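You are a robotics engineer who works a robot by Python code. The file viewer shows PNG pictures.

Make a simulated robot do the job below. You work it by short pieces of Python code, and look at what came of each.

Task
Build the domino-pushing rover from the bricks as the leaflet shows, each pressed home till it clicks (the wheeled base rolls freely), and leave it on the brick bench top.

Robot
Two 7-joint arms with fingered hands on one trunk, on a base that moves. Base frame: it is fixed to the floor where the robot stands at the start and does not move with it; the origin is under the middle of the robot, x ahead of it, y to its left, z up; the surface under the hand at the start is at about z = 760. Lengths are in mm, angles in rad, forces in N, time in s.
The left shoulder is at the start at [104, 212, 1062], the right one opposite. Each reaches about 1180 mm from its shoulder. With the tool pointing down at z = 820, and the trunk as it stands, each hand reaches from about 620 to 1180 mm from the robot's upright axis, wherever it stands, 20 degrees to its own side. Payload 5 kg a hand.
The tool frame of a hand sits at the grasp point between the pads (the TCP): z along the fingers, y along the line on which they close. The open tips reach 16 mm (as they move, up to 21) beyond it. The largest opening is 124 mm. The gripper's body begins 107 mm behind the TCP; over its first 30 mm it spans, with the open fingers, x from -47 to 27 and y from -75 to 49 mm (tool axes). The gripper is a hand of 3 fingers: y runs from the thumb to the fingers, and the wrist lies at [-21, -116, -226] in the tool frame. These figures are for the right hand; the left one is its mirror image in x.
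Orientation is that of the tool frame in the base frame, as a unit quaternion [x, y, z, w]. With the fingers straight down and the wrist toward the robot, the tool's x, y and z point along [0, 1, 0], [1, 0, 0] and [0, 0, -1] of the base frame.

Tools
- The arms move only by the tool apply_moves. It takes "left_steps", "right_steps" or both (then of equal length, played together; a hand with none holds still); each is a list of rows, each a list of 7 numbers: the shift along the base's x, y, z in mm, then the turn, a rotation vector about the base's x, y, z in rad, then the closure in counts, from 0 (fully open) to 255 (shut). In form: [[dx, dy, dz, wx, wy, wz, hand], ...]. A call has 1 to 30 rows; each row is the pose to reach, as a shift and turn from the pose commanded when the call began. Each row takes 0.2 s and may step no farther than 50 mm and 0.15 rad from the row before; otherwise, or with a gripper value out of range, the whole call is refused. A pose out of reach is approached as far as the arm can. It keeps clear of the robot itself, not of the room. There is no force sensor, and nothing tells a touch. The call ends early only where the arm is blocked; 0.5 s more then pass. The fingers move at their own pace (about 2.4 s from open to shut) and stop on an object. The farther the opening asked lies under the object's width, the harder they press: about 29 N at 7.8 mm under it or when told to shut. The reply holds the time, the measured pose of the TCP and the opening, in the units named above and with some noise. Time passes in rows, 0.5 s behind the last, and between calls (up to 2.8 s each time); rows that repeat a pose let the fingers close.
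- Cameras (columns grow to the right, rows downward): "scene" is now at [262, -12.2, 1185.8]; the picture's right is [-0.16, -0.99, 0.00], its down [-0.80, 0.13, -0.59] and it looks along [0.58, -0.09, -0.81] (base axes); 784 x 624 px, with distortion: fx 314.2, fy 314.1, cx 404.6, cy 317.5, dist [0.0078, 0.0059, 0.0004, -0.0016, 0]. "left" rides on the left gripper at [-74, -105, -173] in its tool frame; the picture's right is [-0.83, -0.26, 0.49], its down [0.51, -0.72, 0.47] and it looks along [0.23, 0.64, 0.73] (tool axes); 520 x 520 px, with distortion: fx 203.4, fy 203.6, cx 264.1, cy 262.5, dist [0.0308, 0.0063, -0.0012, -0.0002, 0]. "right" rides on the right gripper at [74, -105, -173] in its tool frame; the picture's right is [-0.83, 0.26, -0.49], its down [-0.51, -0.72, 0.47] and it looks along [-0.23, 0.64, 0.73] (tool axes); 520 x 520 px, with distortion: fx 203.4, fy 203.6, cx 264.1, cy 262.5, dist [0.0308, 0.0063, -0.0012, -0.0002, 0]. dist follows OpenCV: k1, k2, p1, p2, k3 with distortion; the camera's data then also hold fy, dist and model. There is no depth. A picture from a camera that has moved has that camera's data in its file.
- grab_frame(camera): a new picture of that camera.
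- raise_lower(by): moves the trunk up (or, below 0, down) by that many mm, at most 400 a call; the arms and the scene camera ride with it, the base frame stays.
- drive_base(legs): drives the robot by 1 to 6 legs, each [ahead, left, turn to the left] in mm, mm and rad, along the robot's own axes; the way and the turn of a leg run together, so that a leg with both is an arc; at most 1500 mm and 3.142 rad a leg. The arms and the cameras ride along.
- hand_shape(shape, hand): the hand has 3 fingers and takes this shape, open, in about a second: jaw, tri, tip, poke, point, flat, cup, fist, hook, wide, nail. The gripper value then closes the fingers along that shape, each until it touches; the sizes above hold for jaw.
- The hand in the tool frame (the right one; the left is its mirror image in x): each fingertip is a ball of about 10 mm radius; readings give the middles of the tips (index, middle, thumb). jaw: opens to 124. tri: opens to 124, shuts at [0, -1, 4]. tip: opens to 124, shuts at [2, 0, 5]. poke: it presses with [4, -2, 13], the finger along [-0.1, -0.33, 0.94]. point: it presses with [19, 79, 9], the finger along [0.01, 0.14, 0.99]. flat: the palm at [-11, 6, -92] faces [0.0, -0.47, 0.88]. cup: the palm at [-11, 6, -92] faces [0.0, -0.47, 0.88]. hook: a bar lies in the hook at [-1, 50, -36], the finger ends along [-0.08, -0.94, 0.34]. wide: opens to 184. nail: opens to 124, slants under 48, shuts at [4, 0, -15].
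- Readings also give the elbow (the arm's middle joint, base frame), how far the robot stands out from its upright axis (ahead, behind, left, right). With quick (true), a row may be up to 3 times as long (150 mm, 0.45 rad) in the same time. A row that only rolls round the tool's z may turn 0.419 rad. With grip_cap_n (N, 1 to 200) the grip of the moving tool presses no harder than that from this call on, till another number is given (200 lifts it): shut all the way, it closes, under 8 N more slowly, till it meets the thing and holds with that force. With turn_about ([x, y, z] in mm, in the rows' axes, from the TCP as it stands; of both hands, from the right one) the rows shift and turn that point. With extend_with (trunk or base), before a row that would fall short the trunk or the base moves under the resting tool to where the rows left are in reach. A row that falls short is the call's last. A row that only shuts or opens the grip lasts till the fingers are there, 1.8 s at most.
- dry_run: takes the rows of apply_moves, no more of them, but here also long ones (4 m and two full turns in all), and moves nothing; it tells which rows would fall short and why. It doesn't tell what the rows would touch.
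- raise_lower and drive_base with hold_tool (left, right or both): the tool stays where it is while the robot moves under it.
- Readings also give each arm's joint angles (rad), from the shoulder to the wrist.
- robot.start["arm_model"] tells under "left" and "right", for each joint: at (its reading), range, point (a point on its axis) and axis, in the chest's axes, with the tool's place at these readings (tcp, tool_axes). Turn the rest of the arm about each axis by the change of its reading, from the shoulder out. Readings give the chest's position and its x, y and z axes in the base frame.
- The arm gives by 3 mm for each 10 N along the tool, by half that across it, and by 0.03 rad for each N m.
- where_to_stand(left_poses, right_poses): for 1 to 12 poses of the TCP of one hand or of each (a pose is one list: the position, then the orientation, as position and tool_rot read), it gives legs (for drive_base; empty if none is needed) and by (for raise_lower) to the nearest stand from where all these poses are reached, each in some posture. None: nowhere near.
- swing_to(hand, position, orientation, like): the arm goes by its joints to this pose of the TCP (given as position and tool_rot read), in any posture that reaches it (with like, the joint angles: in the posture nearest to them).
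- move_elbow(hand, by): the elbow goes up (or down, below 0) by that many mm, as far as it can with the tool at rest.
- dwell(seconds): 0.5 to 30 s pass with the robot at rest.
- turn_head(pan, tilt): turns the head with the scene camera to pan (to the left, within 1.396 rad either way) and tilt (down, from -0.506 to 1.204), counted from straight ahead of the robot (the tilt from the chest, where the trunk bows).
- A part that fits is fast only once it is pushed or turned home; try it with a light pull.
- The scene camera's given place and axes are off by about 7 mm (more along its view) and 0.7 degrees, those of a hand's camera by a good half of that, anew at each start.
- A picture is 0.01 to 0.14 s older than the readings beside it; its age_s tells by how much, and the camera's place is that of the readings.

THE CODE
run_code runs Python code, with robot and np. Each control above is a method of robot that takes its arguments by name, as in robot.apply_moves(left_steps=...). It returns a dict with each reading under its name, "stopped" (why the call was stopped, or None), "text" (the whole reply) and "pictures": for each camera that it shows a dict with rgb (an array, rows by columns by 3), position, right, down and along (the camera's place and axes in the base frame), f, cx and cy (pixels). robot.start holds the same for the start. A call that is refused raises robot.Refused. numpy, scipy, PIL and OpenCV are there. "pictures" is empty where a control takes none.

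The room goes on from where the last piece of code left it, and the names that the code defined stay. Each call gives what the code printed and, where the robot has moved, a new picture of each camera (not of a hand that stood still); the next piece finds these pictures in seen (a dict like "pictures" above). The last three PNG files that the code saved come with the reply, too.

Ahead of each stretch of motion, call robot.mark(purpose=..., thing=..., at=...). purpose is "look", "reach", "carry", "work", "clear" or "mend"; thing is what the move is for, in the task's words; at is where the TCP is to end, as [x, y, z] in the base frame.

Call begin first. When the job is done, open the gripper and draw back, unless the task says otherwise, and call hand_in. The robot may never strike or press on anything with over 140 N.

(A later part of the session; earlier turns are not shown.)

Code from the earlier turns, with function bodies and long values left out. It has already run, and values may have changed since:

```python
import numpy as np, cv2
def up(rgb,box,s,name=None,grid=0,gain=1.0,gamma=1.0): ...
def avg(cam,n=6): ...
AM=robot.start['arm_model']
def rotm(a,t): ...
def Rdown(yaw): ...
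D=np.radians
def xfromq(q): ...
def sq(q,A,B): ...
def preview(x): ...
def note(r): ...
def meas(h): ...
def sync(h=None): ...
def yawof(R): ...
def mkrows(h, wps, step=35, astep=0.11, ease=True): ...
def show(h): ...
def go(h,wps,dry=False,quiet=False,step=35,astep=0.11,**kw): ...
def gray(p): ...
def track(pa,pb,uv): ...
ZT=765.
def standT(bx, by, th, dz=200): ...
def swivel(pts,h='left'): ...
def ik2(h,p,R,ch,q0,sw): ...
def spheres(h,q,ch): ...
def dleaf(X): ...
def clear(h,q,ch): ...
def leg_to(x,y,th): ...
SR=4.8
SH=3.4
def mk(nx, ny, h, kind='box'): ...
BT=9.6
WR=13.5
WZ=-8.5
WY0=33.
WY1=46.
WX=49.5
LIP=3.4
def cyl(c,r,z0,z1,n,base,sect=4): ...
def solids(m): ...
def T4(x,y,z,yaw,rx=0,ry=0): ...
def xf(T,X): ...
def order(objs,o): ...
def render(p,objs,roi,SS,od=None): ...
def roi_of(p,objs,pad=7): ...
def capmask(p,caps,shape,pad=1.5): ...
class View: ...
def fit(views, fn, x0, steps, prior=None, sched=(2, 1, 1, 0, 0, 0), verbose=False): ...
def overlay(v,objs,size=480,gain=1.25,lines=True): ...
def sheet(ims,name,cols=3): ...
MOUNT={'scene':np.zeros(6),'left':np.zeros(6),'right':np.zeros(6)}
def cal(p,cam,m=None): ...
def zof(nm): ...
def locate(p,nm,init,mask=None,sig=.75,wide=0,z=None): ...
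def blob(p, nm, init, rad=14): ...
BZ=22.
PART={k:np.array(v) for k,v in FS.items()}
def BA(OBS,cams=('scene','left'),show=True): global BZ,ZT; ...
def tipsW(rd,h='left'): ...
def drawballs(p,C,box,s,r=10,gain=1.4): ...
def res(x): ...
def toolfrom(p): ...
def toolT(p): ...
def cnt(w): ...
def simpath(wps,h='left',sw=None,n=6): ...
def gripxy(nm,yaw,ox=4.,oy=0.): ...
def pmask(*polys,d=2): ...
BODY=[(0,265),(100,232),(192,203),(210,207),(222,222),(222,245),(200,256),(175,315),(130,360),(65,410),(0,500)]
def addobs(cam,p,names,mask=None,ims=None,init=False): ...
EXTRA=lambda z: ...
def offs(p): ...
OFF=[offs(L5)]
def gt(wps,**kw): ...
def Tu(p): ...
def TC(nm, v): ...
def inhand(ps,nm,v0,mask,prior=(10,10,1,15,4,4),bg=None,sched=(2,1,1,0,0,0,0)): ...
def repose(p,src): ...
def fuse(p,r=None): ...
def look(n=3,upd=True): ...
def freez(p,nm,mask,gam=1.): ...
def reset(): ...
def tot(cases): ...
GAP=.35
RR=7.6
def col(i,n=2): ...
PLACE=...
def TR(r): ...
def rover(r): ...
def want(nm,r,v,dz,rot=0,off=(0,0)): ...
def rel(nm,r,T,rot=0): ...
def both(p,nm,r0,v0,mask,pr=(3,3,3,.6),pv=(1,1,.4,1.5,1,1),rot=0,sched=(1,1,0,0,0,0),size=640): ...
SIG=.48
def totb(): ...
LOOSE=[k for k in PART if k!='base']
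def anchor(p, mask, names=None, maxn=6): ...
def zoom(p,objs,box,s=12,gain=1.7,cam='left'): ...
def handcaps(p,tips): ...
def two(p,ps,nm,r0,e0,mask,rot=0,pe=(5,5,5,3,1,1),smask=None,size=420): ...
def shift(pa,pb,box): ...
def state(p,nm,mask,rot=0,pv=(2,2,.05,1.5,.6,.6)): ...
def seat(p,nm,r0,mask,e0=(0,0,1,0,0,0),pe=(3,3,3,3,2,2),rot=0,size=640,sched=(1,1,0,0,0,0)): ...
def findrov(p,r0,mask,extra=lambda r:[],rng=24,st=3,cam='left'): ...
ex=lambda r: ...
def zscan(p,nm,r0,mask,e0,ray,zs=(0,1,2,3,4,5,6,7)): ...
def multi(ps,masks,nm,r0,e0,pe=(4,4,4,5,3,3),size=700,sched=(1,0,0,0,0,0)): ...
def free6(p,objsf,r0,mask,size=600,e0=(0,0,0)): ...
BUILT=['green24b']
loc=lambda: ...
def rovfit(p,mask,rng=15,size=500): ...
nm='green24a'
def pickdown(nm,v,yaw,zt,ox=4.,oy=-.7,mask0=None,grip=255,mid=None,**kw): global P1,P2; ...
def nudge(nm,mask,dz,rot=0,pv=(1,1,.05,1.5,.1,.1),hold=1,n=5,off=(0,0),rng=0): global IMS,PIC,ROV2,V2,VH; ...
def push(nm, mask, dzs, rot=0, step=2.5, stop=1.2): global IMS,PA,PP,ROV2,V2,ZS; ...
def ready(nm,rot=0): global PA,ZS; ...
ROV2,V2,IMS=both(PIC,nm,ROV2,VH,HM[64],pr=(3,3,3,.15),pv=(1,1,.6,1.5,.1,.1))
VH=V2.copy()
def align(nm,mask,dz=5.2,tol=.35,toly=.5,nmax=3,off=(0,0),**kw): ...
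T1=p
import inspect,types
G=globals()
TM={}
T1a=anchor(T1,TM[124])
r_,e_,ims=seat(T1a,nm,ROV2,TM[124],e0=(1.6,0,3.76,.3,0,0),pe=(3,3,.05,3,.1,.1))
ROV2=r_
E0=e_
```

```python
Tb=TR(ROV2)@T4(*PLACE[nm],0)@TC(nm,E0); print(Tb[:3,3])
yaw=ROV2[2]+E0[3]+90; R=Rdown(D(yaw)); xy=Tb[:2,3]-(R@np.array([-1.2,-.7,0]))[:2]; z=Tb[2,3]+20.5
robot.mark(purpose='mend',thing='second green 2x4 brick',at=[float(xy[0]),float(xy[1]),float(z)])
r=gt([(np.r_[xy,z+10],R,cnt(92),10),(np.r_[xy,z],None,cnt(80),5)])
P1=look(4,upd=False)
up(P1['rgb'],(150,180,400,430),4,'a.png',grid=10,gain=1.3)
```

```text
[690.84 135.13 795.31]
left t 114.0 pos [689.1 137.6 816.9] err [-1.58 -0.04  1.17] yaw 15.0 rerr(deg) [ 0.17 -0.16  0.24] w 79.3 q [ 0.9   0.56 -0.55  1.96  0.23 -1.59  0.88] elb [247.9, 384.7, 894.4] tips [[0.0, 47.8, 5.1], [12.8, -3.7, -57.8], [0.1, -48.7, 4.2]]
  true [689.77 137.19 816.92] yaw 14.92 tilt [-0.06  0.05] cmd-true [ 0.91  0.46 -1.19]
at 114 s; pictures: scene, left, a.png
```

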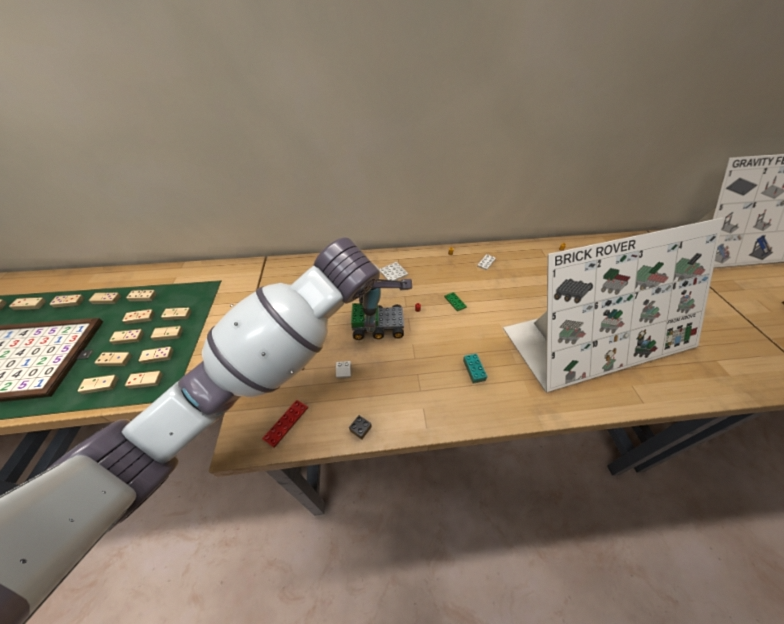

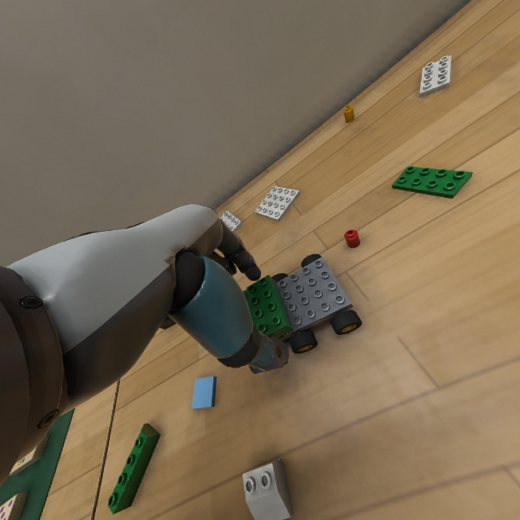

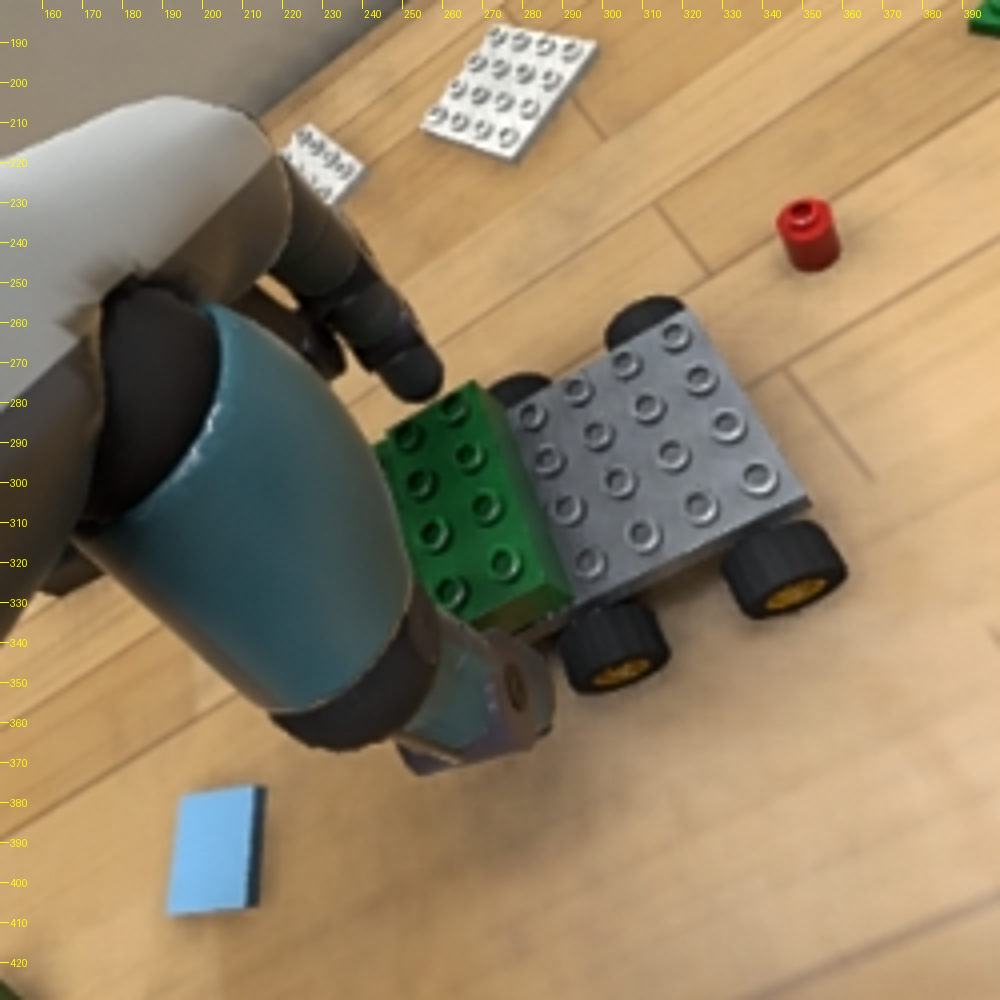

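```python
TM[80]=pmask(BODY,[(175,250),(205,255),(232,277),(248,305),(253,328),(262,336),(280,338),(289,350),(287,363),(275,370),(252,374),(245,364),(222,364),(170,315)],[(215,222),(226,224),(242,245),(259,266),(260,276),(252,280),(243,272),(234,277),(205,254)])
P1a=anchor(P1,TM[80]); OFF[0]=offs(P1a)
r_,e_,ims=seat(P1a,nm,ROV2,TM[80],e0=E0,pe=(3,3,.05,3,.1,.1))
Tb=TR(r_)@T4(*PLACE[nm],0)@TC(nm,e_); print(Tb[:3,3], np.linalg.inv(toolT(P1a))@Tb[:,3])
xy=Tb[:2,3]-(R@np.array([-.2,-.5,0]))[:2]; z=Tb[2,3]+17
r=gt([(np.r_[xy,z],R,cnt(74),3)],quiet=True); P1=anchor(look(4),TM[80]); OFF[0]=offs(P1)
r_,e_,ims=seat(P1,nm,ROV2,TM[80],e0=E0,pe=(3,3,.05,3,.1,.1)); Tb=TR(r_)@T4(*PLACE[nm],0)@TC(nm,e_); print(np.linalg.inv(toolT(P1))@Tb[:,3]); show('left')
r=gt([(None,None,255)]); P2=look(5,upd=False)
up(P2['rgb'],(150,180,400,430),4,'a.png',grid=10,gain=1.3)
```

```text
anchor n=4 [ 0.72  0.46 -0.03 -0.19 -0.24  1.25] true [690.49 137.65 816.89]
rover [694.94 121.98 -75.43   0.11] SEAT green24a [ 2.1  -0.64  3.74  0.36 -0.19  0.03] +- [0.06 0.06 0.05 0.12 0.09 0.09] rms 8.7
[690.8  135.26 795.13] [-2.4  -0.31 21.75  1.  ]
  true [691.1  134.02 813.05] yaw 14.45 tilt [-0.03  0.07] cmd-true [ 0.32  1.56 -2.07]
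  anchor n=4 [-0.16  1.41 -0.65  0.26  0.24  0.94] true [690.94 135.44 812.39]
rover [695.   121.76 -75.41   0.27] SEAT green24a [ 2.08 -0.66  3.73  0.48 -0.14  0.01] +- [0.06 0.08 0.05 0.14 0.09 0.1 ] rms 9.0
[-0.36 -0.19 17.11  1.  ]
left t 114.9 pos [690.5 133.5 813.2] err [-0.92 -2.08  2.23] yaw 14.5 rerr(deg) [ 0.13 -0.2   0.04] w 69.9 q [ 0.9   0.56 -0.56  1.95  0.23 -1.58  0.88] elb [248.1, 389.8, 890.6] tips [[-0.5, 43.6, 4.8], [12.8, -4.9, -56.5], [-0.4, -46.2, 4.1]]
left t 116.0 pos [690.5 133.6 813.2] err [-0.92 -1.98  2.23] yaw 14.5 rerr(deg) [ 0.13 -0.2   0.04] w 57.4 q [ 0.9   0.56 -0.56  1.95  0.23 -1.57  0.88] elb [248.1, 389.8, 890.6] tips [[0.3, 37.9, 4.6], [13.1, -4.4, -61.0], [-0.1, -39.3, 3.0]]
  true [691.2  134.22 813.09] yaw 14.44 tilt [-0.01  0.06] cmd-true [ 0.22  1.36 -2.11]
at 116 s; pictures: scene, left, a.png
```

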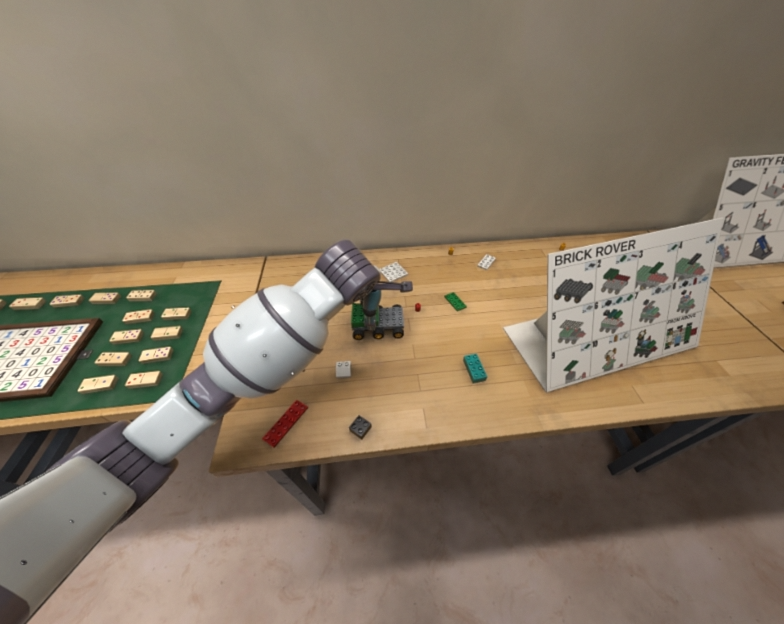

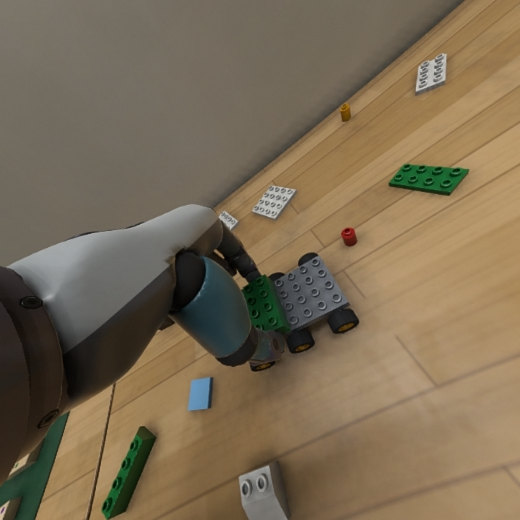

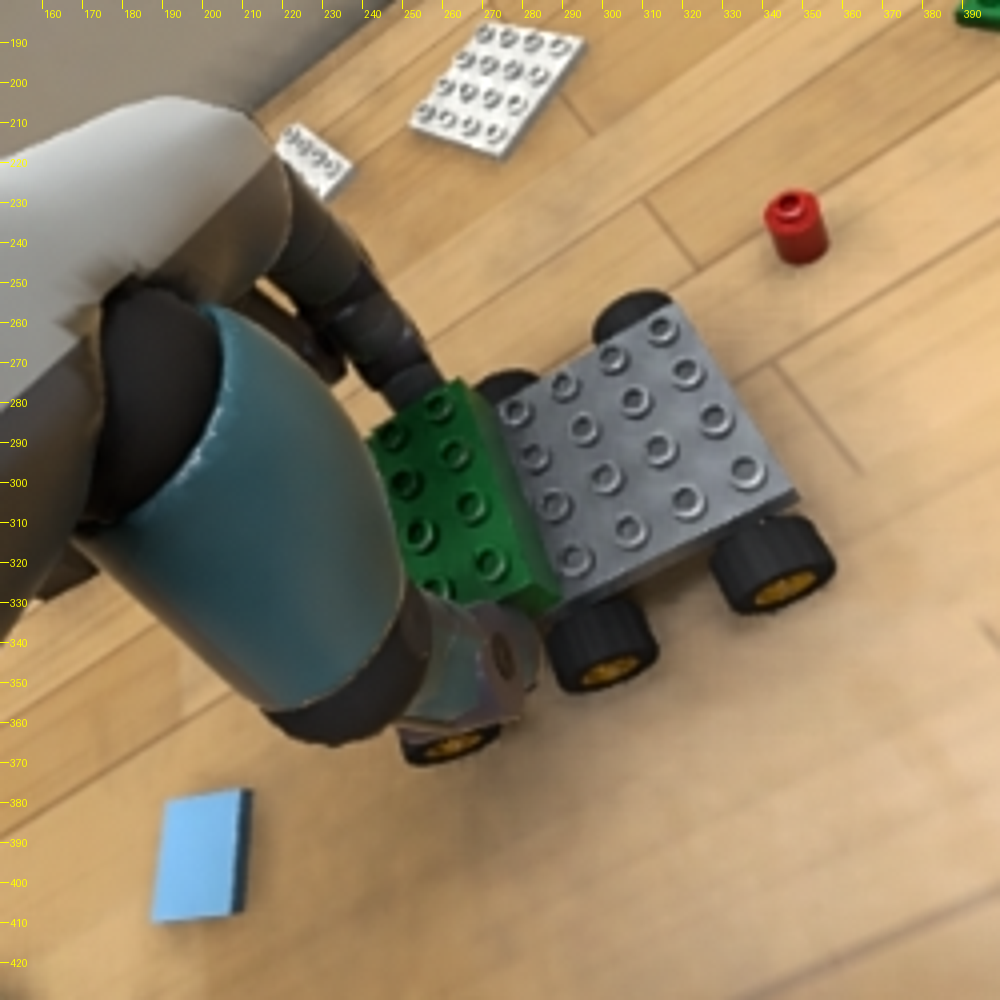

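```python
TM[64]=pmask(BODY,[(175,250),(205,255),(232,277),(246,303),(251,324),(260,330),(276,329),(285,340),(284,353),(277,360),(250,364),(232,367),(218,362),(170,315)],[(215,222),(226,224),(242,246),(258,269),(258,276),(247,281),(241,275),(234,277),(205,254)])
P2a=anchor(P2,TM[64]); OFF[0]=offs(P2a)
Tb=TR(r_)@T4(*PLACE[nm],0)@TC(nm,e_); E=np.linalg.inv(Tu(P2a))@Tb; v0=np.r_[E[:3,3],np.degrees(np.arctan2(E[1,0],E[0,0])),0,0]; print(v0)
ROV2,VH,ims=both(P2a,nm,r_,v0,TM[64],pr=(3,3,3,.2),pv=(2,2,.1,3,3,3)); sheet(ims,'a.png',2)
r3,v3,ims=both(P2a,nm,r_,v0,TM[64],pr=(3,3,3,.2),pv=(2,2,2,3,3,3))
```

```text
anchor n=4 [-0.29  1.32 -0.75  0.28  0.33  1.02] true [690.91 135.54 812.33]
[ -0.19  -0.47 -17.05 -89.43   0.     0.  ]
rover [695.03 121.74 -75.43   0.27] +- [0.03 0.02 0.02 0.06] hand [ -0.85  -0.56 -17.07 -89.42  -0.58   0.14] +- [0.1  0.08 0.09 0.14 0.32 0.22] rms 9.0
  REL(x,y,z,yaw,rx,ry) [ 2.24 -1.4   3.7   0.51 -0.15 -0.49]
rover [695.03 121.74 -75.43   0.27] +- [0.03 0.02 0.02 0.06] hand [ -0.48  -0.35 -17.59 -89.54  -0.57  -0.15] +- [0.17 0.13 0.26 0.15 0.36 0.2 ] rms 9.0
  REL(x,y,z,yaw,rx,ry) [ 2.03 -0.98  3.18  0.38  0.13 -0.49]
at 116 s; pictures: a.png
```

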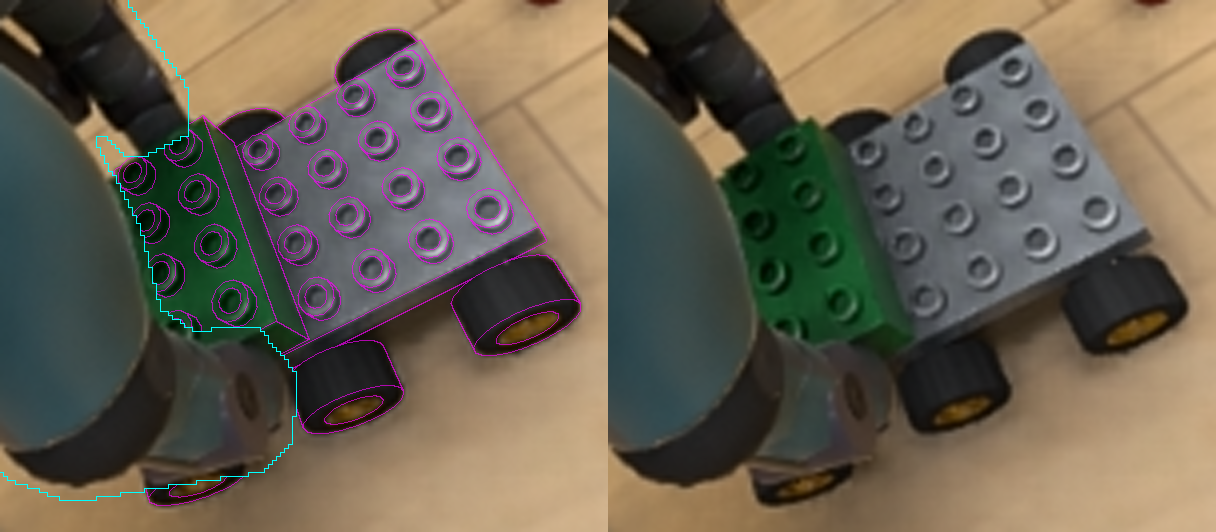

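```python
VH=.5*(VH+v3); VH[4:]=(-.3,0)
p0,R0=want(nm,ROV2,VH,5.8); robot.mark(purpose='carry',thing='second green 2x4 brick',at=[float(v) for v in p0])
t0=toolfrom(P2a)[0]
gt([(np.r_[t0[:2],p0[2]],None,None,3)],quiet=True)
e=align(nm,TM[64],dz=5.5,off=(.1,0),nmax=3); sheet(IMS,'a.png',2)
```

```text
true [692.91 137.91 814.49] yaw 13.91 tilt [-0.09  0.07] cmd-true [-0.83 -0.18 -1.45]
  anchor n=4 [-0.43  0.46 -0.27 -0.09  0.02  1.45] true [692.49 138.37 814.21]
rover [694.99 122.23 -75.48   0.31] +- [0.03 0.02 0.02 0.06] hand [ -0.39  -0.65 -17.34 -89.83  -0.25   0.04] +- [0.07 0.06 0.05 0.13 0.1  0.09] rms 9.0
  REL(x,y,z,yaw,rx,ry) [ 0.41  1.2   5.28 -0.35 -0.11 -0.16]
==> [ 0.36  1.14  5.28 -0.26 -0.1  -0.17]
  true [691.07 138.01 814.55] yaw 14.26 tilt [-0.05  0.45] cmd-true [-0.16 -0.36 -1.3 ]
  anchor n=4 [-0.39  0.24 -0.61 -0.1   0.24  1.15] true [690.68 138.25 813.95]
rover [694.89 122.63 -75.48   0.17] +- [0.03 0.02 0.02 0.06] hand [ -0.38  -0.65 -17.34 -89.94  -0.21   0.04] +- [0.06 0.06 0.05 0.13 0.1  0.09] rms 8.3
  REL(x,y,z,yaw,rx,ry) [ 0.37 -0.54  5.14 -0.13  0.    0.23]
==> [ 0.36 -0.56  5.14 -0.09  0.01  0.22]
  true [690.35 137.03 815.37] yaw 14.24 tilt [-0.1   0.41] cmd-true [ 1.01  1.07 -1.75]
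  anchor n=4 [ 0.25  1.   -0.32 -0.16 -0.21  1.36] true [690.6  138.03 815.04]
rover [694.86 122.42 -75.44   0.27] +- [0.03 0.02 0.02 0.06] hand [ -0.4   -0.65 -17.34 -89.9   -0.19   0.06] +- [0.06 0.06 0.05 0.13 0.1  0.09] rms 8.8
  REL(x,y,z,yaw,rx,ry) [ 0.37 -0.61  6.14 -0.14 -0.04  0.22]
==> [ 0.37 -0.61  6.14 -0.13 -0.04  0.21]
at 119 s; pictures: scene, left, a.png
```

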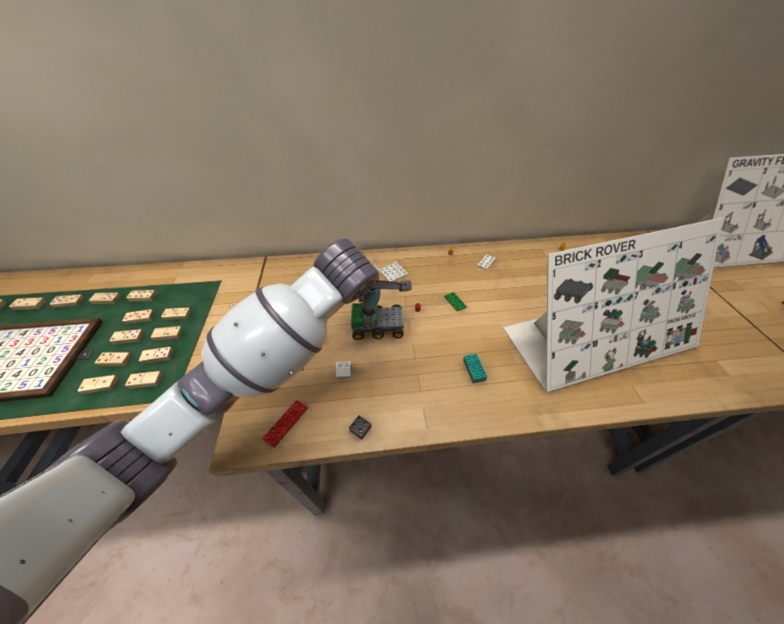

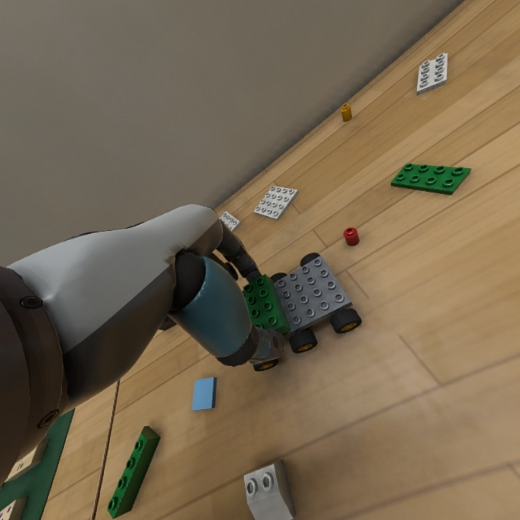

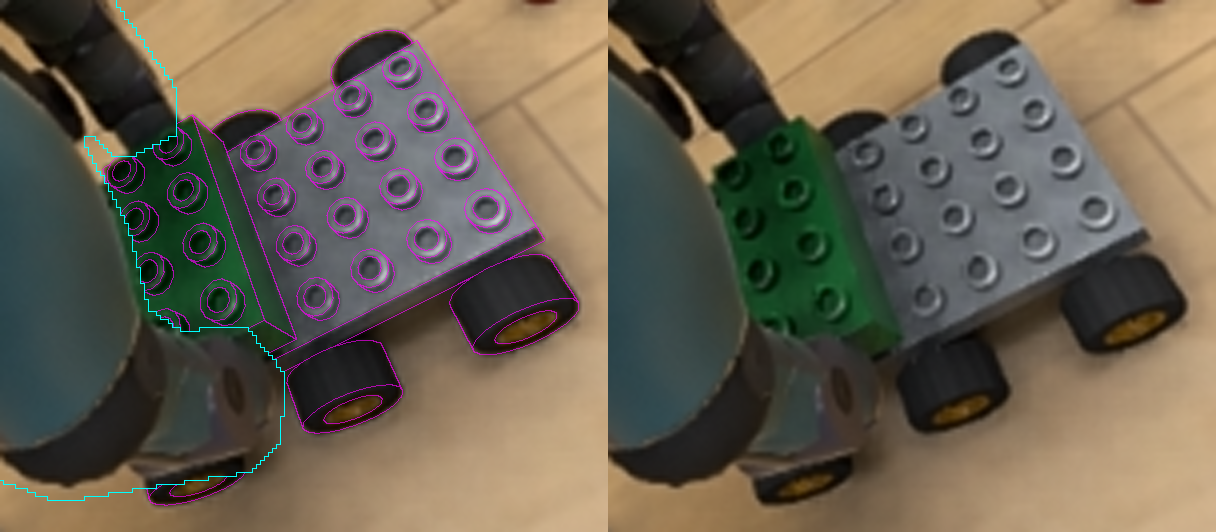

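```python
ready(nm); print(PA,ZS)
PA=PA+TR(ROV2)[:3,:3]@np.array([0,.3,0])
robot.mark(purpose='work',thing='second green 2x4 brick',at=[float(PA[0]),float(PA[1]),float(ZS)])
o=push(nm,TM[64],(2.3,)); sheet(IMS,'a.png',2)
```

```text
[690.6  138.03 815.04] 808.905942913599
  true [692.23 137.86 812.2 ] yaw 14.23 tilt [-0.08  0.45] cmd-true [-0.58  0.32 -2.42]
  anchor n=4 [-0.78  0.54 -0.51 -0.25 -0.02  1.55] true [691.46 138.41 811.68]
rover [694.9  122.23 -75.62   0.2 ] +- [0.03 0.02 0.02 0.06] hand [ -0.42  -0.58 -17.27 -89.85   0.38   0.1 ] +- [0.14 0.09 0.18 0.14 0.27 0.21] rms 9.0
  REL(x,y,z,yaw,rx,ry) [-0.14  0.25  2.92  0.09 -0.07  0.82]
rover [694.91 122.21 -75.62   0.2 ] SEAT green24a [ 0.05  0.04  3.14  0.02 -0.14  0.49] +- [0.04 0.05 0.1  0.13 0.17 0.21] rms 9.1
   hand over seat height 2.78, force about 2 N
at 120 s; pictures: scene, left, a.png
```

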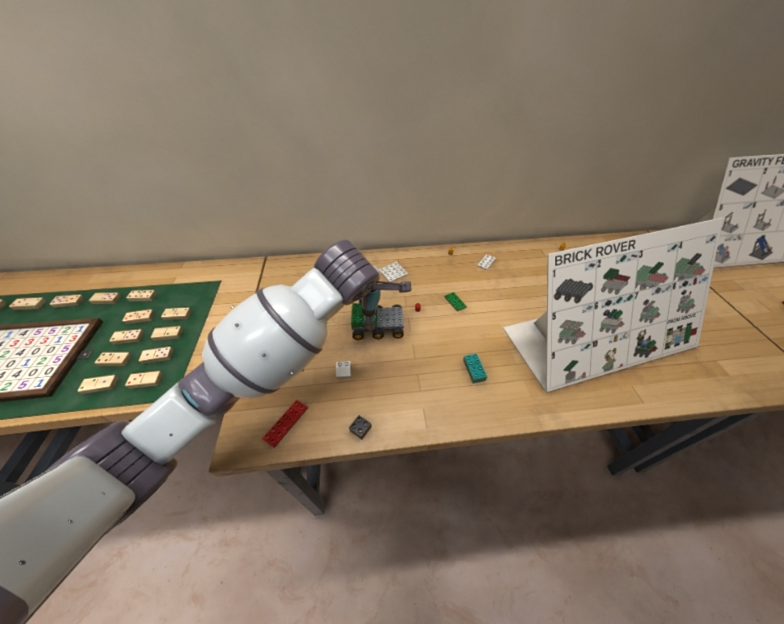

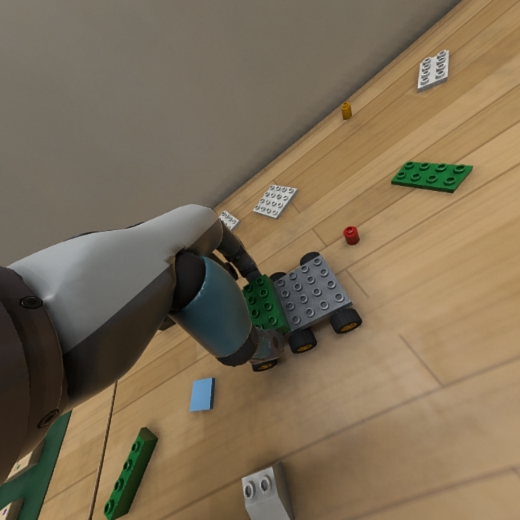

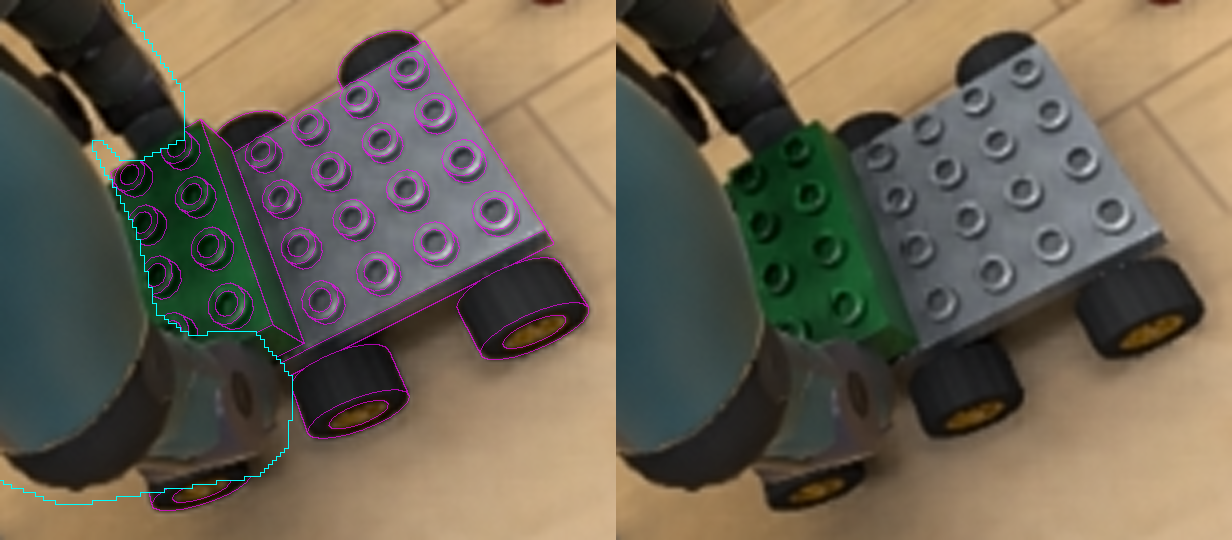

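```python
o=push(nm,TM[64],(-10,)); sheet(IMS,'a.png',2); show('left')
```

```text
true [691.53 136.07 809.16] yaw 14.23 tilt [0.33 0.25] cmd-true [  0.12   2.11 -11.69]
  anchor n=4 [ 0.25  0.22  0.52 -0.91 -0.73  0.92] true [691.78 136.29 809.68]
rover [695.26 120.25 -75.63   0.16] +- [0.03 0.02 0.02 0.06] hand [ -0.2   -0.32 -16.46 -89.9    0.39  -0.01] +- [0.18 0.11 0.23 0.14 0.27 0.21] rms 8.7
  REL(x,y,z,yaw,rx,ry) [-0.17  0.53  1.77  0.02  0.42  0.48]
rover [695.25 120.22 -75.64   0.2 ] SEAT green24a [0.05 0.03 2.27 0.11 0.07 0.5 ] +- [0.04 0.05 0.1  0.12 0.16 0.2 ] rms 8.7
   hand over seat height 0.77, force about 36 N

left t 121.0 pos [691.7 135.4 809.6] err [ 0.05 -2.78 12.13] yaw 14.2 rerr(deg) [ 0.24 -0.51 -0.18] w 54.2 q [ 0.89  0.56 -0.56  1.94  0.23 -1.56  0.87] elb [245.1, 386.7, 889.5] tips [[0.3, 38.2, 5.2], [13.0, -2.9, -70.8], [0.4, -39.0, 3.5]]
at 121 s; pictures: scene, a.png
```

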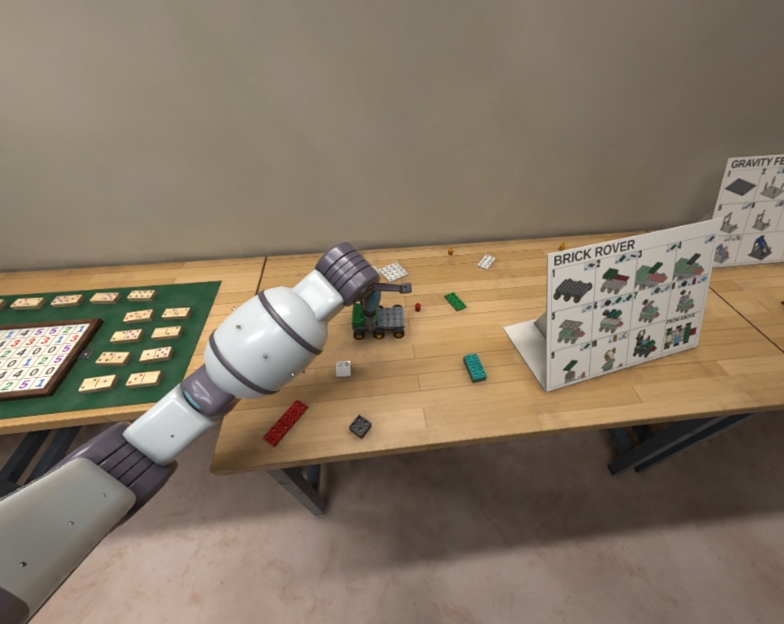

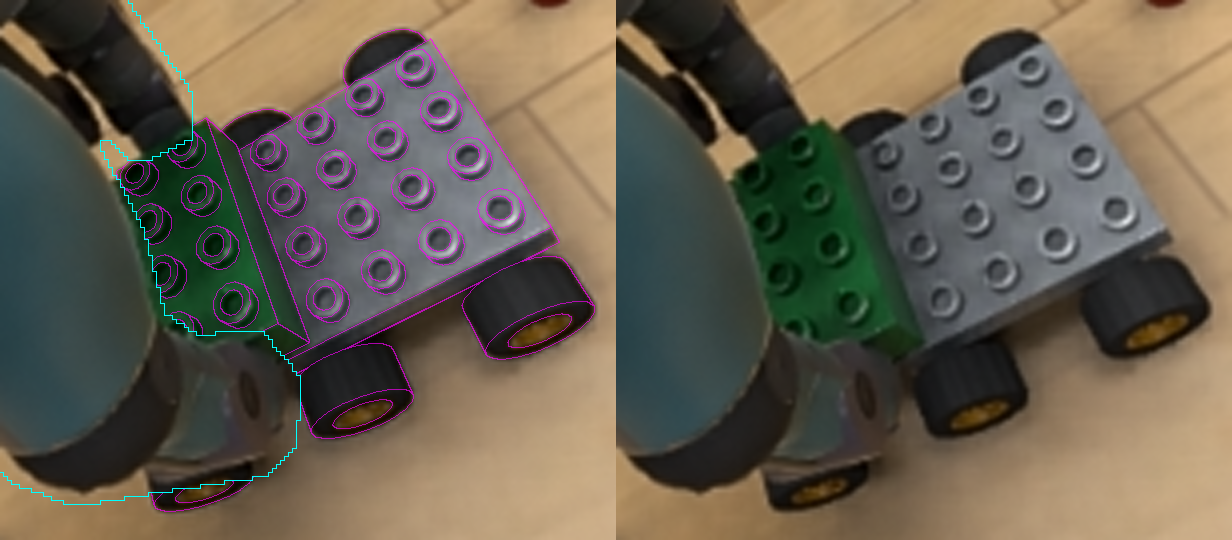

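```python
o=push(nm,TM[64],(-13.5,)); sheet(IMS,'a.png',2); show('left')
```

```text
true [691.74 136.02 806.71] yaw 14.25 tilt [0.36 0.05] cmd-true [ -0.09   2.15 -12.73]
  anchor n=4 [ 0.16  0.56  0.16 -0.13 -0.23  0.67] true [691.9  136.58 806.87]
rover [695.28 120.44 -75.6    0.06] +- [0.03 0.02 0.02 0.06] hand [  0.13  -0.16 -16.83 -90.11   0.23  -0.3 ] +- [0.19 0.1  0.23 0.15 0.25 0.23] rms 8.6
  REL(x,y,z,yaw,rx,ry) [-0.34  1.03 -1.32 -0.22  0.68  0.18]
rover [695.32 120.44 -75.6    0.01] SEAT green24a [ 0.03  0.03 -0.17  0.02  0.05  0.36] +- [0.04 0.05 0.11 0.13 0.16 0.2 ] rms 8.6
   hand over seat height -2.04, force about 38 N

left t 121.8 pos [692.1 135.  806.7] err [ 0.45 -3.18 12.73] yaw 14.2 rerr(deg) [-0.02 -0.46 -0.18] w 54.2 q [ 0.89  0.56 -0.56  1.94  0.23 -1.55  0.87] elb [242.9, 385.8, 890.6] tips [[0.3, 38.2, 5.2], [13.0, -2.9, -70.8], [0.4, -39.0, 3.5]]
at 122 s; pictures: scene, a.png
```

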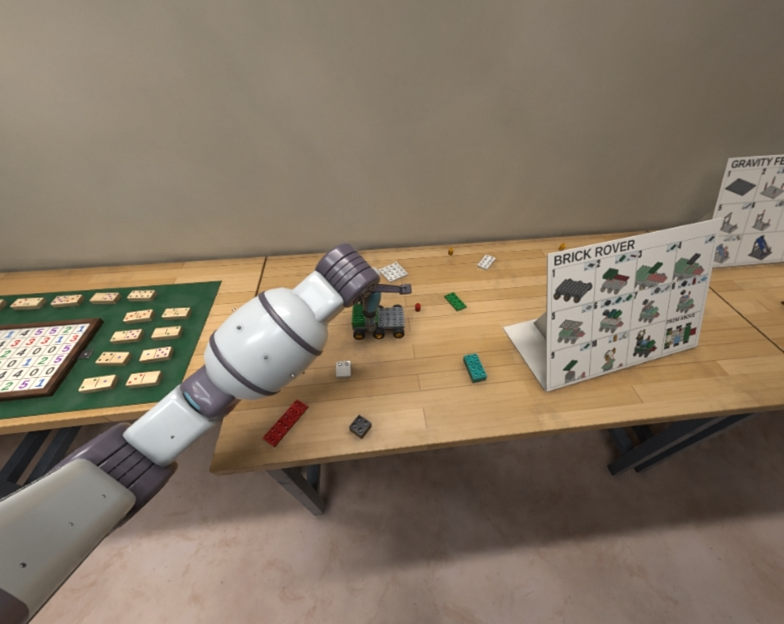

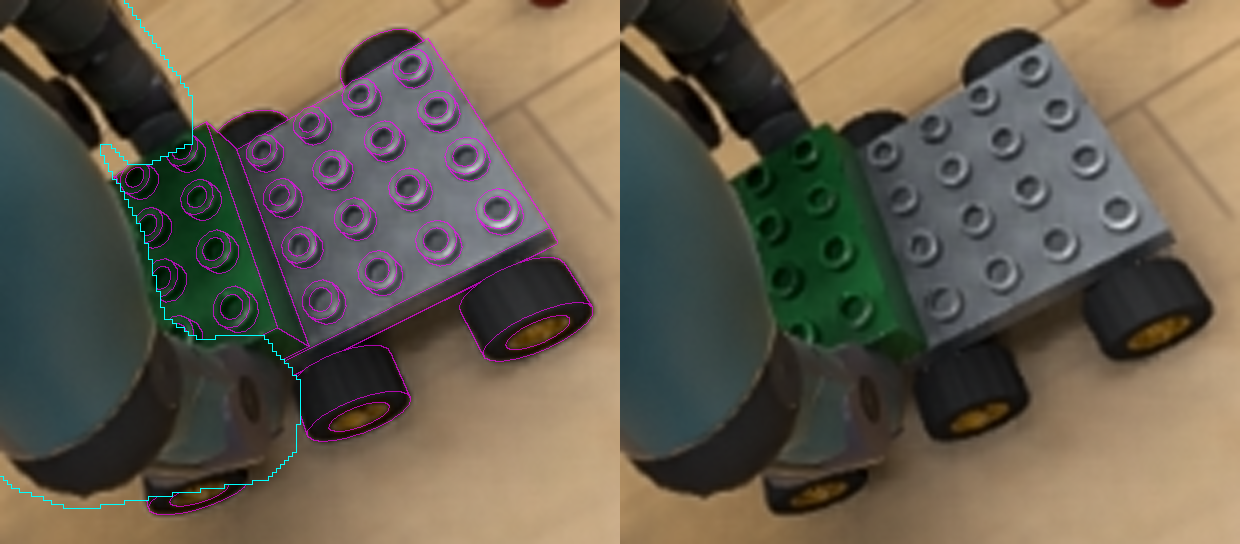

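```python
BUILT.append(nm)
def pull(mask,dz=3.5,zs=None):
    global PQ,IMS,ZH
    ZH=toolfrom(PP)[0][2]+.6 if zs is None else zs
    gt([(np.r_[PA[:2],ZH+dz],None,None,5)],quiet=True); PQ=anchor(look(5,upd=False),mask)
    x,IMS=free6(PQ,loc(),ROV2,mask,e0=(2,0,0)); print('   hand rose %.1f over its seat height'%(toolfrom(PQ)[0][2]-ZH)); return x
x=pull(TM[64]); sheet(IMS,'a.png',1)
```

```text
true [692.33 137.12 810.41] yaw 14.23 tilt [-0.18  0.15] cmd-true [-0.68  1.06 -0.87]
  anchor n=4 [ 0.49  0.68 -0.33 -0.07 -0.17  1.23] true [692.82 137.8  810.08]
rover x,y,yaw,dz,roll,pitch [696.01 121.78 -75.67   1.79  -0.45   0.51] rms 8.7
   hand rose 2.6 over its seat height
at 123 s; pictures: scene, left, a.png
```

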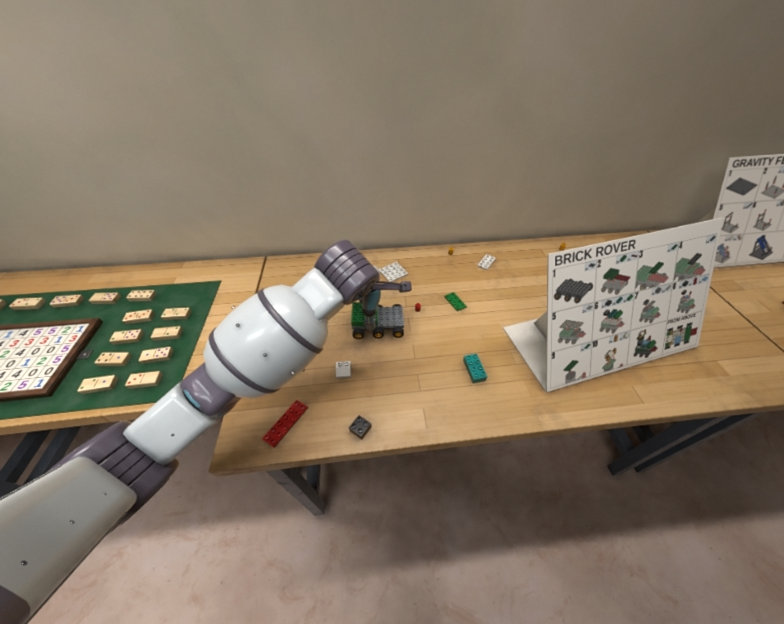

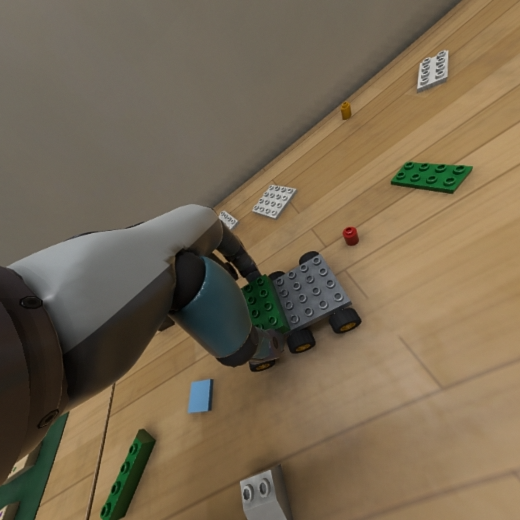

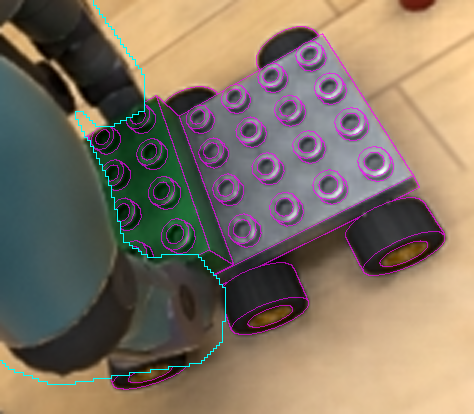

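```python
for h in (70.6,-109.4):
    f=D(h-90); c=PART['red26'][:2]-16*np.array([np.cos(f),np.sin(f)])
    print(h,c)
    simpath([((692,137,860),Rdown(D(14)),0),(np.r_[(c+[692,137])/2,860],Rdown(D((14+h)/2)),0),(np.r_[c,830],Rdown(D(h)),0),(np.r_[c,774],Rdown(D(h)),0)])
print(AM['left']['range'])
S=avg('scene',5); v,sd,vw,ob=locate(cal(S,'scene'),'red26',PART['red26'],sig=.7); print(v,sd); sheet([overlay(vw,ob)],'a.png')
```

```text
70.6 [392.08 246.12]
  sim [692. 137. 860.] True [ 0.95  0.56 -0.53  1.99  0.28 -1.65  0.85] sw 42 leaf/wall/bench [261. 227.  66.]
  sim [542.04 191.56 860.  ] True [ 0.91  0.84 -0.72  2.31  0.3  -1.98  1.56] sw 59 leaf/wall/bench [271. 248.  50.]
  sim [392.08 246.12 830.  ] False [ 1.59  1.12 -1.73  2.48  0.72 -1.98  2.63] sw 93 leaf/wall/bench [345. 384. 188.]
  sim [392.08 246.12 774.  ] False [ 1.34  1.11 -1.6   2.43  0.55 -1.96  2.59] sw 90 leaf/wall/bench [419. 502. 182.]
-109.4 [422.26 235.49]
  sim [692. 137. 860.] True [ 0.95  0.56 -0.53  1.99  0.28 -1.65  0.85] sw 42 leaf/wall/bench [261. 227.  66.]
  sim [557.13 186.24 860.  ] True [ 0.61  0.69 -0.1   2.14  1.03 -1.46 -0.3 ] sw 43 leaf/wall/bench [300. 247.  65.]
  sim [422.26 235.49 830.  ] True [ 0.49  0.68  0.03  2.1   1.47 -1.92 -1.28] sw 43 leaf/wall/bench [383. 387.  58.]
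  sim [422.26 235.49 774.  ] True [ 0.43  0.66 -0.    2.04  1.39 -1.86 -1.38] sw 44 leaf/wall/bench [477. 392.  48.]
[[-1.15192, 2.96706], [-0.40143, 2.56563], [-2.56563, 2.56563], [0.03491, 2.51327], [-2.86234, 2.86234], [-2.00713, 2.00713], [-3.00197, 3.00197]]
[407.67 241.15 -19.6 ] [0.16 0.1  0.17]
at 123 s; pictures: a.png
```

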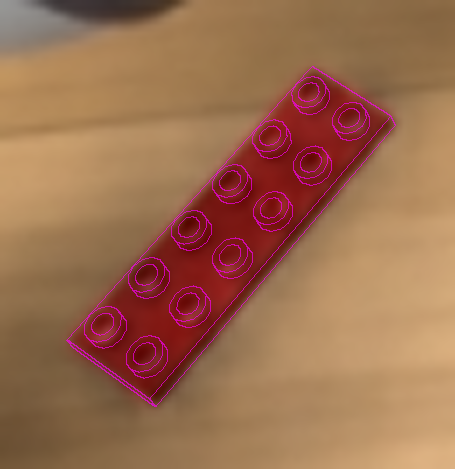

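```python
robot.mark(purpose='clear',thing='second green 2x4 brick',at=[float(PA[0]),float(PA[1]),845.])
gt([(np.r_[PA[:2],ZH+.3],None,None,3),(None,None,cnt(84))],quiet=True)
PR=anchor(look(3,upd=False),TM[80]); ROV2,ims=rovfit(PR,TM[80],rng=6)
nm='red26'; h=-109.5; f=D(h-90); c=PART[nm][:2]-16*np.array([np.cos(f),np.sin(f)])
gt([(np.r_[PA[:2],845],None,None,20)],quiet=True) if False else None
robot.mark(purpose='reach',thing='red 2x6 plate',at=[float(c[0]),float(c[1]),float(ZT+15)])
r=gt([(np.r_[PA[:2],842],None,None,18),(np.r_[PA[:2]*.85+c*.15,856],Rdown(D(-2)),cnt(78)),(np.r_[PA[:2]*.1+c*.9,835],Rdown(D(-98)),cnt(54)),(np.r_[c,ZT+42],Rdown(D(h)),cnt(50),18)],astep=.14)
P1=look(4)
up(P1['rgb'],(150,180,400,430),4,'a.png',grid=10,gain=1.3)
```

```text
true [691.86 136.9  808.31] yaw 14.21 tilt [-0.13  0.17] cmd-true [-0.21  1.28 -1.98]
  anchor n=4 [ 0.17  0.86 -0.77  0.14  0.18  1.41] true [692.03 137.77 807.54]
  roll search [(0.222, 0.0), (0.246, -3.0), (0.312, 3.0), (0.332, -6.0)]
rover [696.03 121.83 -75.3    0.36] rms 8.9
left t 129.2 pos [423.  233.8 800.2] err [-0.02 -1.73  0.76] yaw -109.7 rerr(deg) [-0.28 -0.3  -0.28] w 50.2 q [ 0.64  1.16 -0.48  2.07  1.72 -1.35 -1.34] elb [114.3, 585.8, 1054.7] tips [[0.0, 34.2, 5.7], [12.9, -3.1, -56.9], [0.2, -36.2, 2.9]]
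  true [423.14 233.46 800.46] yaw -109.71 tilt [ 0.23 -0.69] cmd-true [-0.12  2.07 -1.02]
at 129 s; pictures: scene, left, a.png
```

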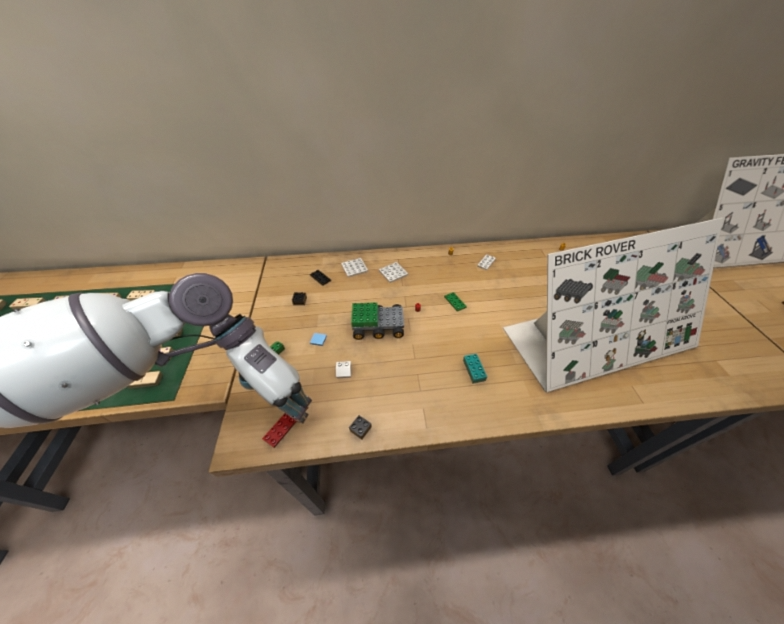

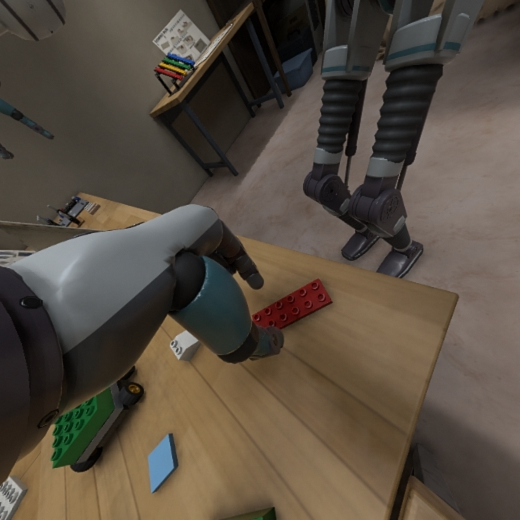

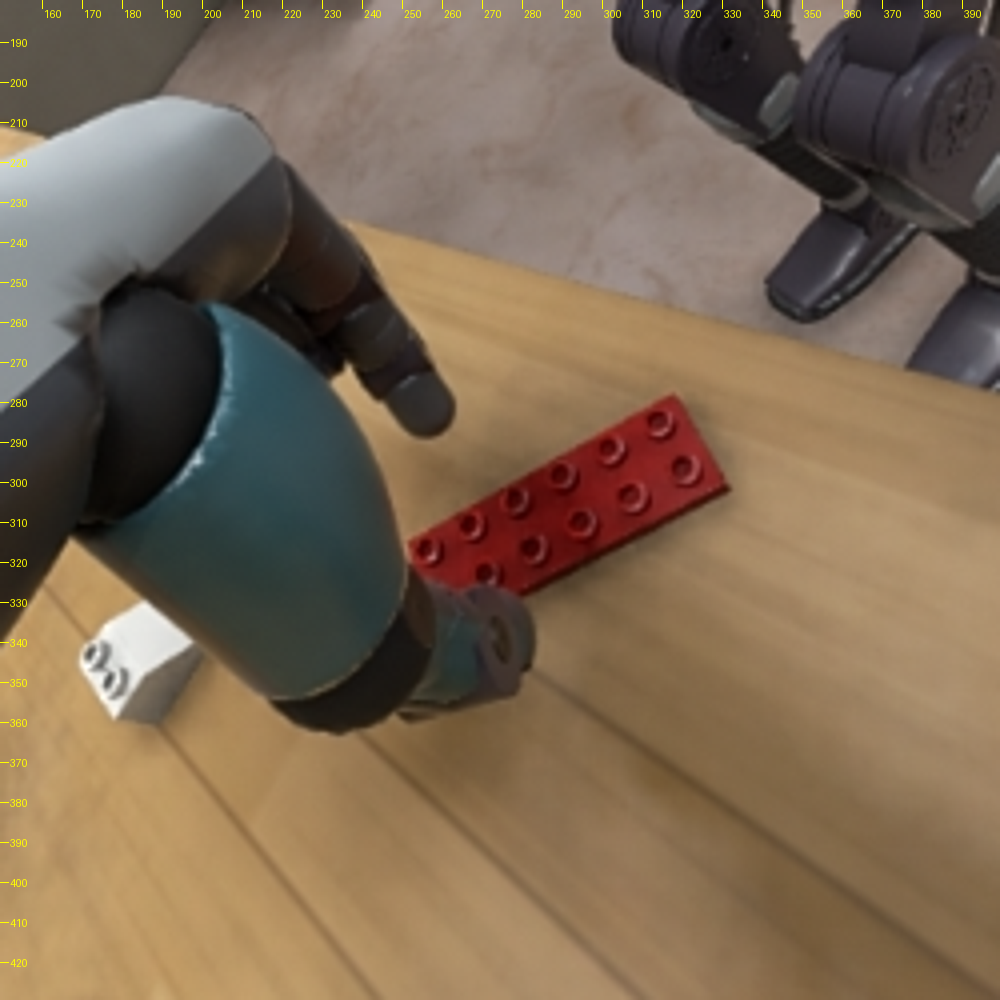

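```python
TM[50]=pmask(BODY,[(175,250),(205,255),(232,277),(246,303),(251,321),(260,325),(276,325),(284,335),(282,350),(277,355),(250,361),(232,364),(218,358),(170,315)],[(215,222),(226,224),(242,248),(262,276),(263,285),(256,290),(248,287),(238,273),(232,277),(205,254)])
LOOSE.remove(nm)
P1a=anchor(P1,TM[50]); OFF[0]=offs(P1a)
v,sd,vw,ob=locate(cal(P1a,'left'),nm,PART[nm],mask=TM[50],sig=SIG); print(v,sd,PART[nm]); sheet([overlay(vw,ob)],'a.png')
print(freez(P1a,nm,TM[50]))
def Rt_(yaw,a=0): return Rdown(D(yaw))@rotm([1,0,0],D(-a))
h=v[2]-90; f=D(h-90); c=v[:2]-16*np.array([np.cos(f),np.sin(f)]); R=Rt_(h,2.7); xy=c-(R@np.array([0,-.9,4.3]))[:2]
r=gt([(np.r_[xy,ZT+24],R,cnt(46),10),(np.r_[xy,ZT+17],None,cnt(44),5)]); P2=anchor(look(4),TM[50]); OFF[0]=offs(P2)
v2,sd,vw,ob=locate(cal(P2,'left'),nm,v,mask=TM[50],sig=SIG); print(v2,sd)
def tipsw(p): return xf(toolT(p),np.array(p['rd']['left_fingertips']))[[0,2]]
Tp=T4(v2[0],v2[1],ZT,D(v2[2]-180)); print(xf(np.linalg.inv(Tp),tipsw(P2)))
up(P2['rgb'],(200,220,380,400),5,'b.png',grid=10,gain=1.4)
```

```text
anchor n=2 [-0.02  0.12 -1.23 -0.05  0.56  0.15] true [423.12 233.58 799.23]
[408.38 240.46 -19.36] [0.04 0.04 0.07] [407.17 240.8  -19.42]
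(np.float64(-1.2961708897029536), np.float32(0.1706583))
left t 130.4 pos [423.  236.4 778.1] err [-0.15 -0.05  2.02] yaw -109.2 rerr(deg) [-0.06 -0.06 -0.16] w 43.4 q [ 0.62  1.13 -0.49  2.02  1.73 -1.34 -1.39] elb [110.9, 578.3, 1044.5] tips [[-0.8, 31.7, 4.6], [12.9, -3.1, -56.9], [0.3, -33.0, 4.5]]
  true [423.43 236.01 778.2 ] yaw -109.21 tilt [-0.99 -2.21] cmd-true [-0.28  0.43 -2.12]
  anchor n=1 [-0.41 -0.08 -0.45 -0.03  0.27 -0.02] true [423.02 235.93 777.75]
[408.   240.36 -19.45] [0.04 0.03 0.07]
[[-14.95  31.04  15.62]
 [-15.78 -33.61  12.98]]
at 130 s; pictures: scene, left, a.png, b.png
```

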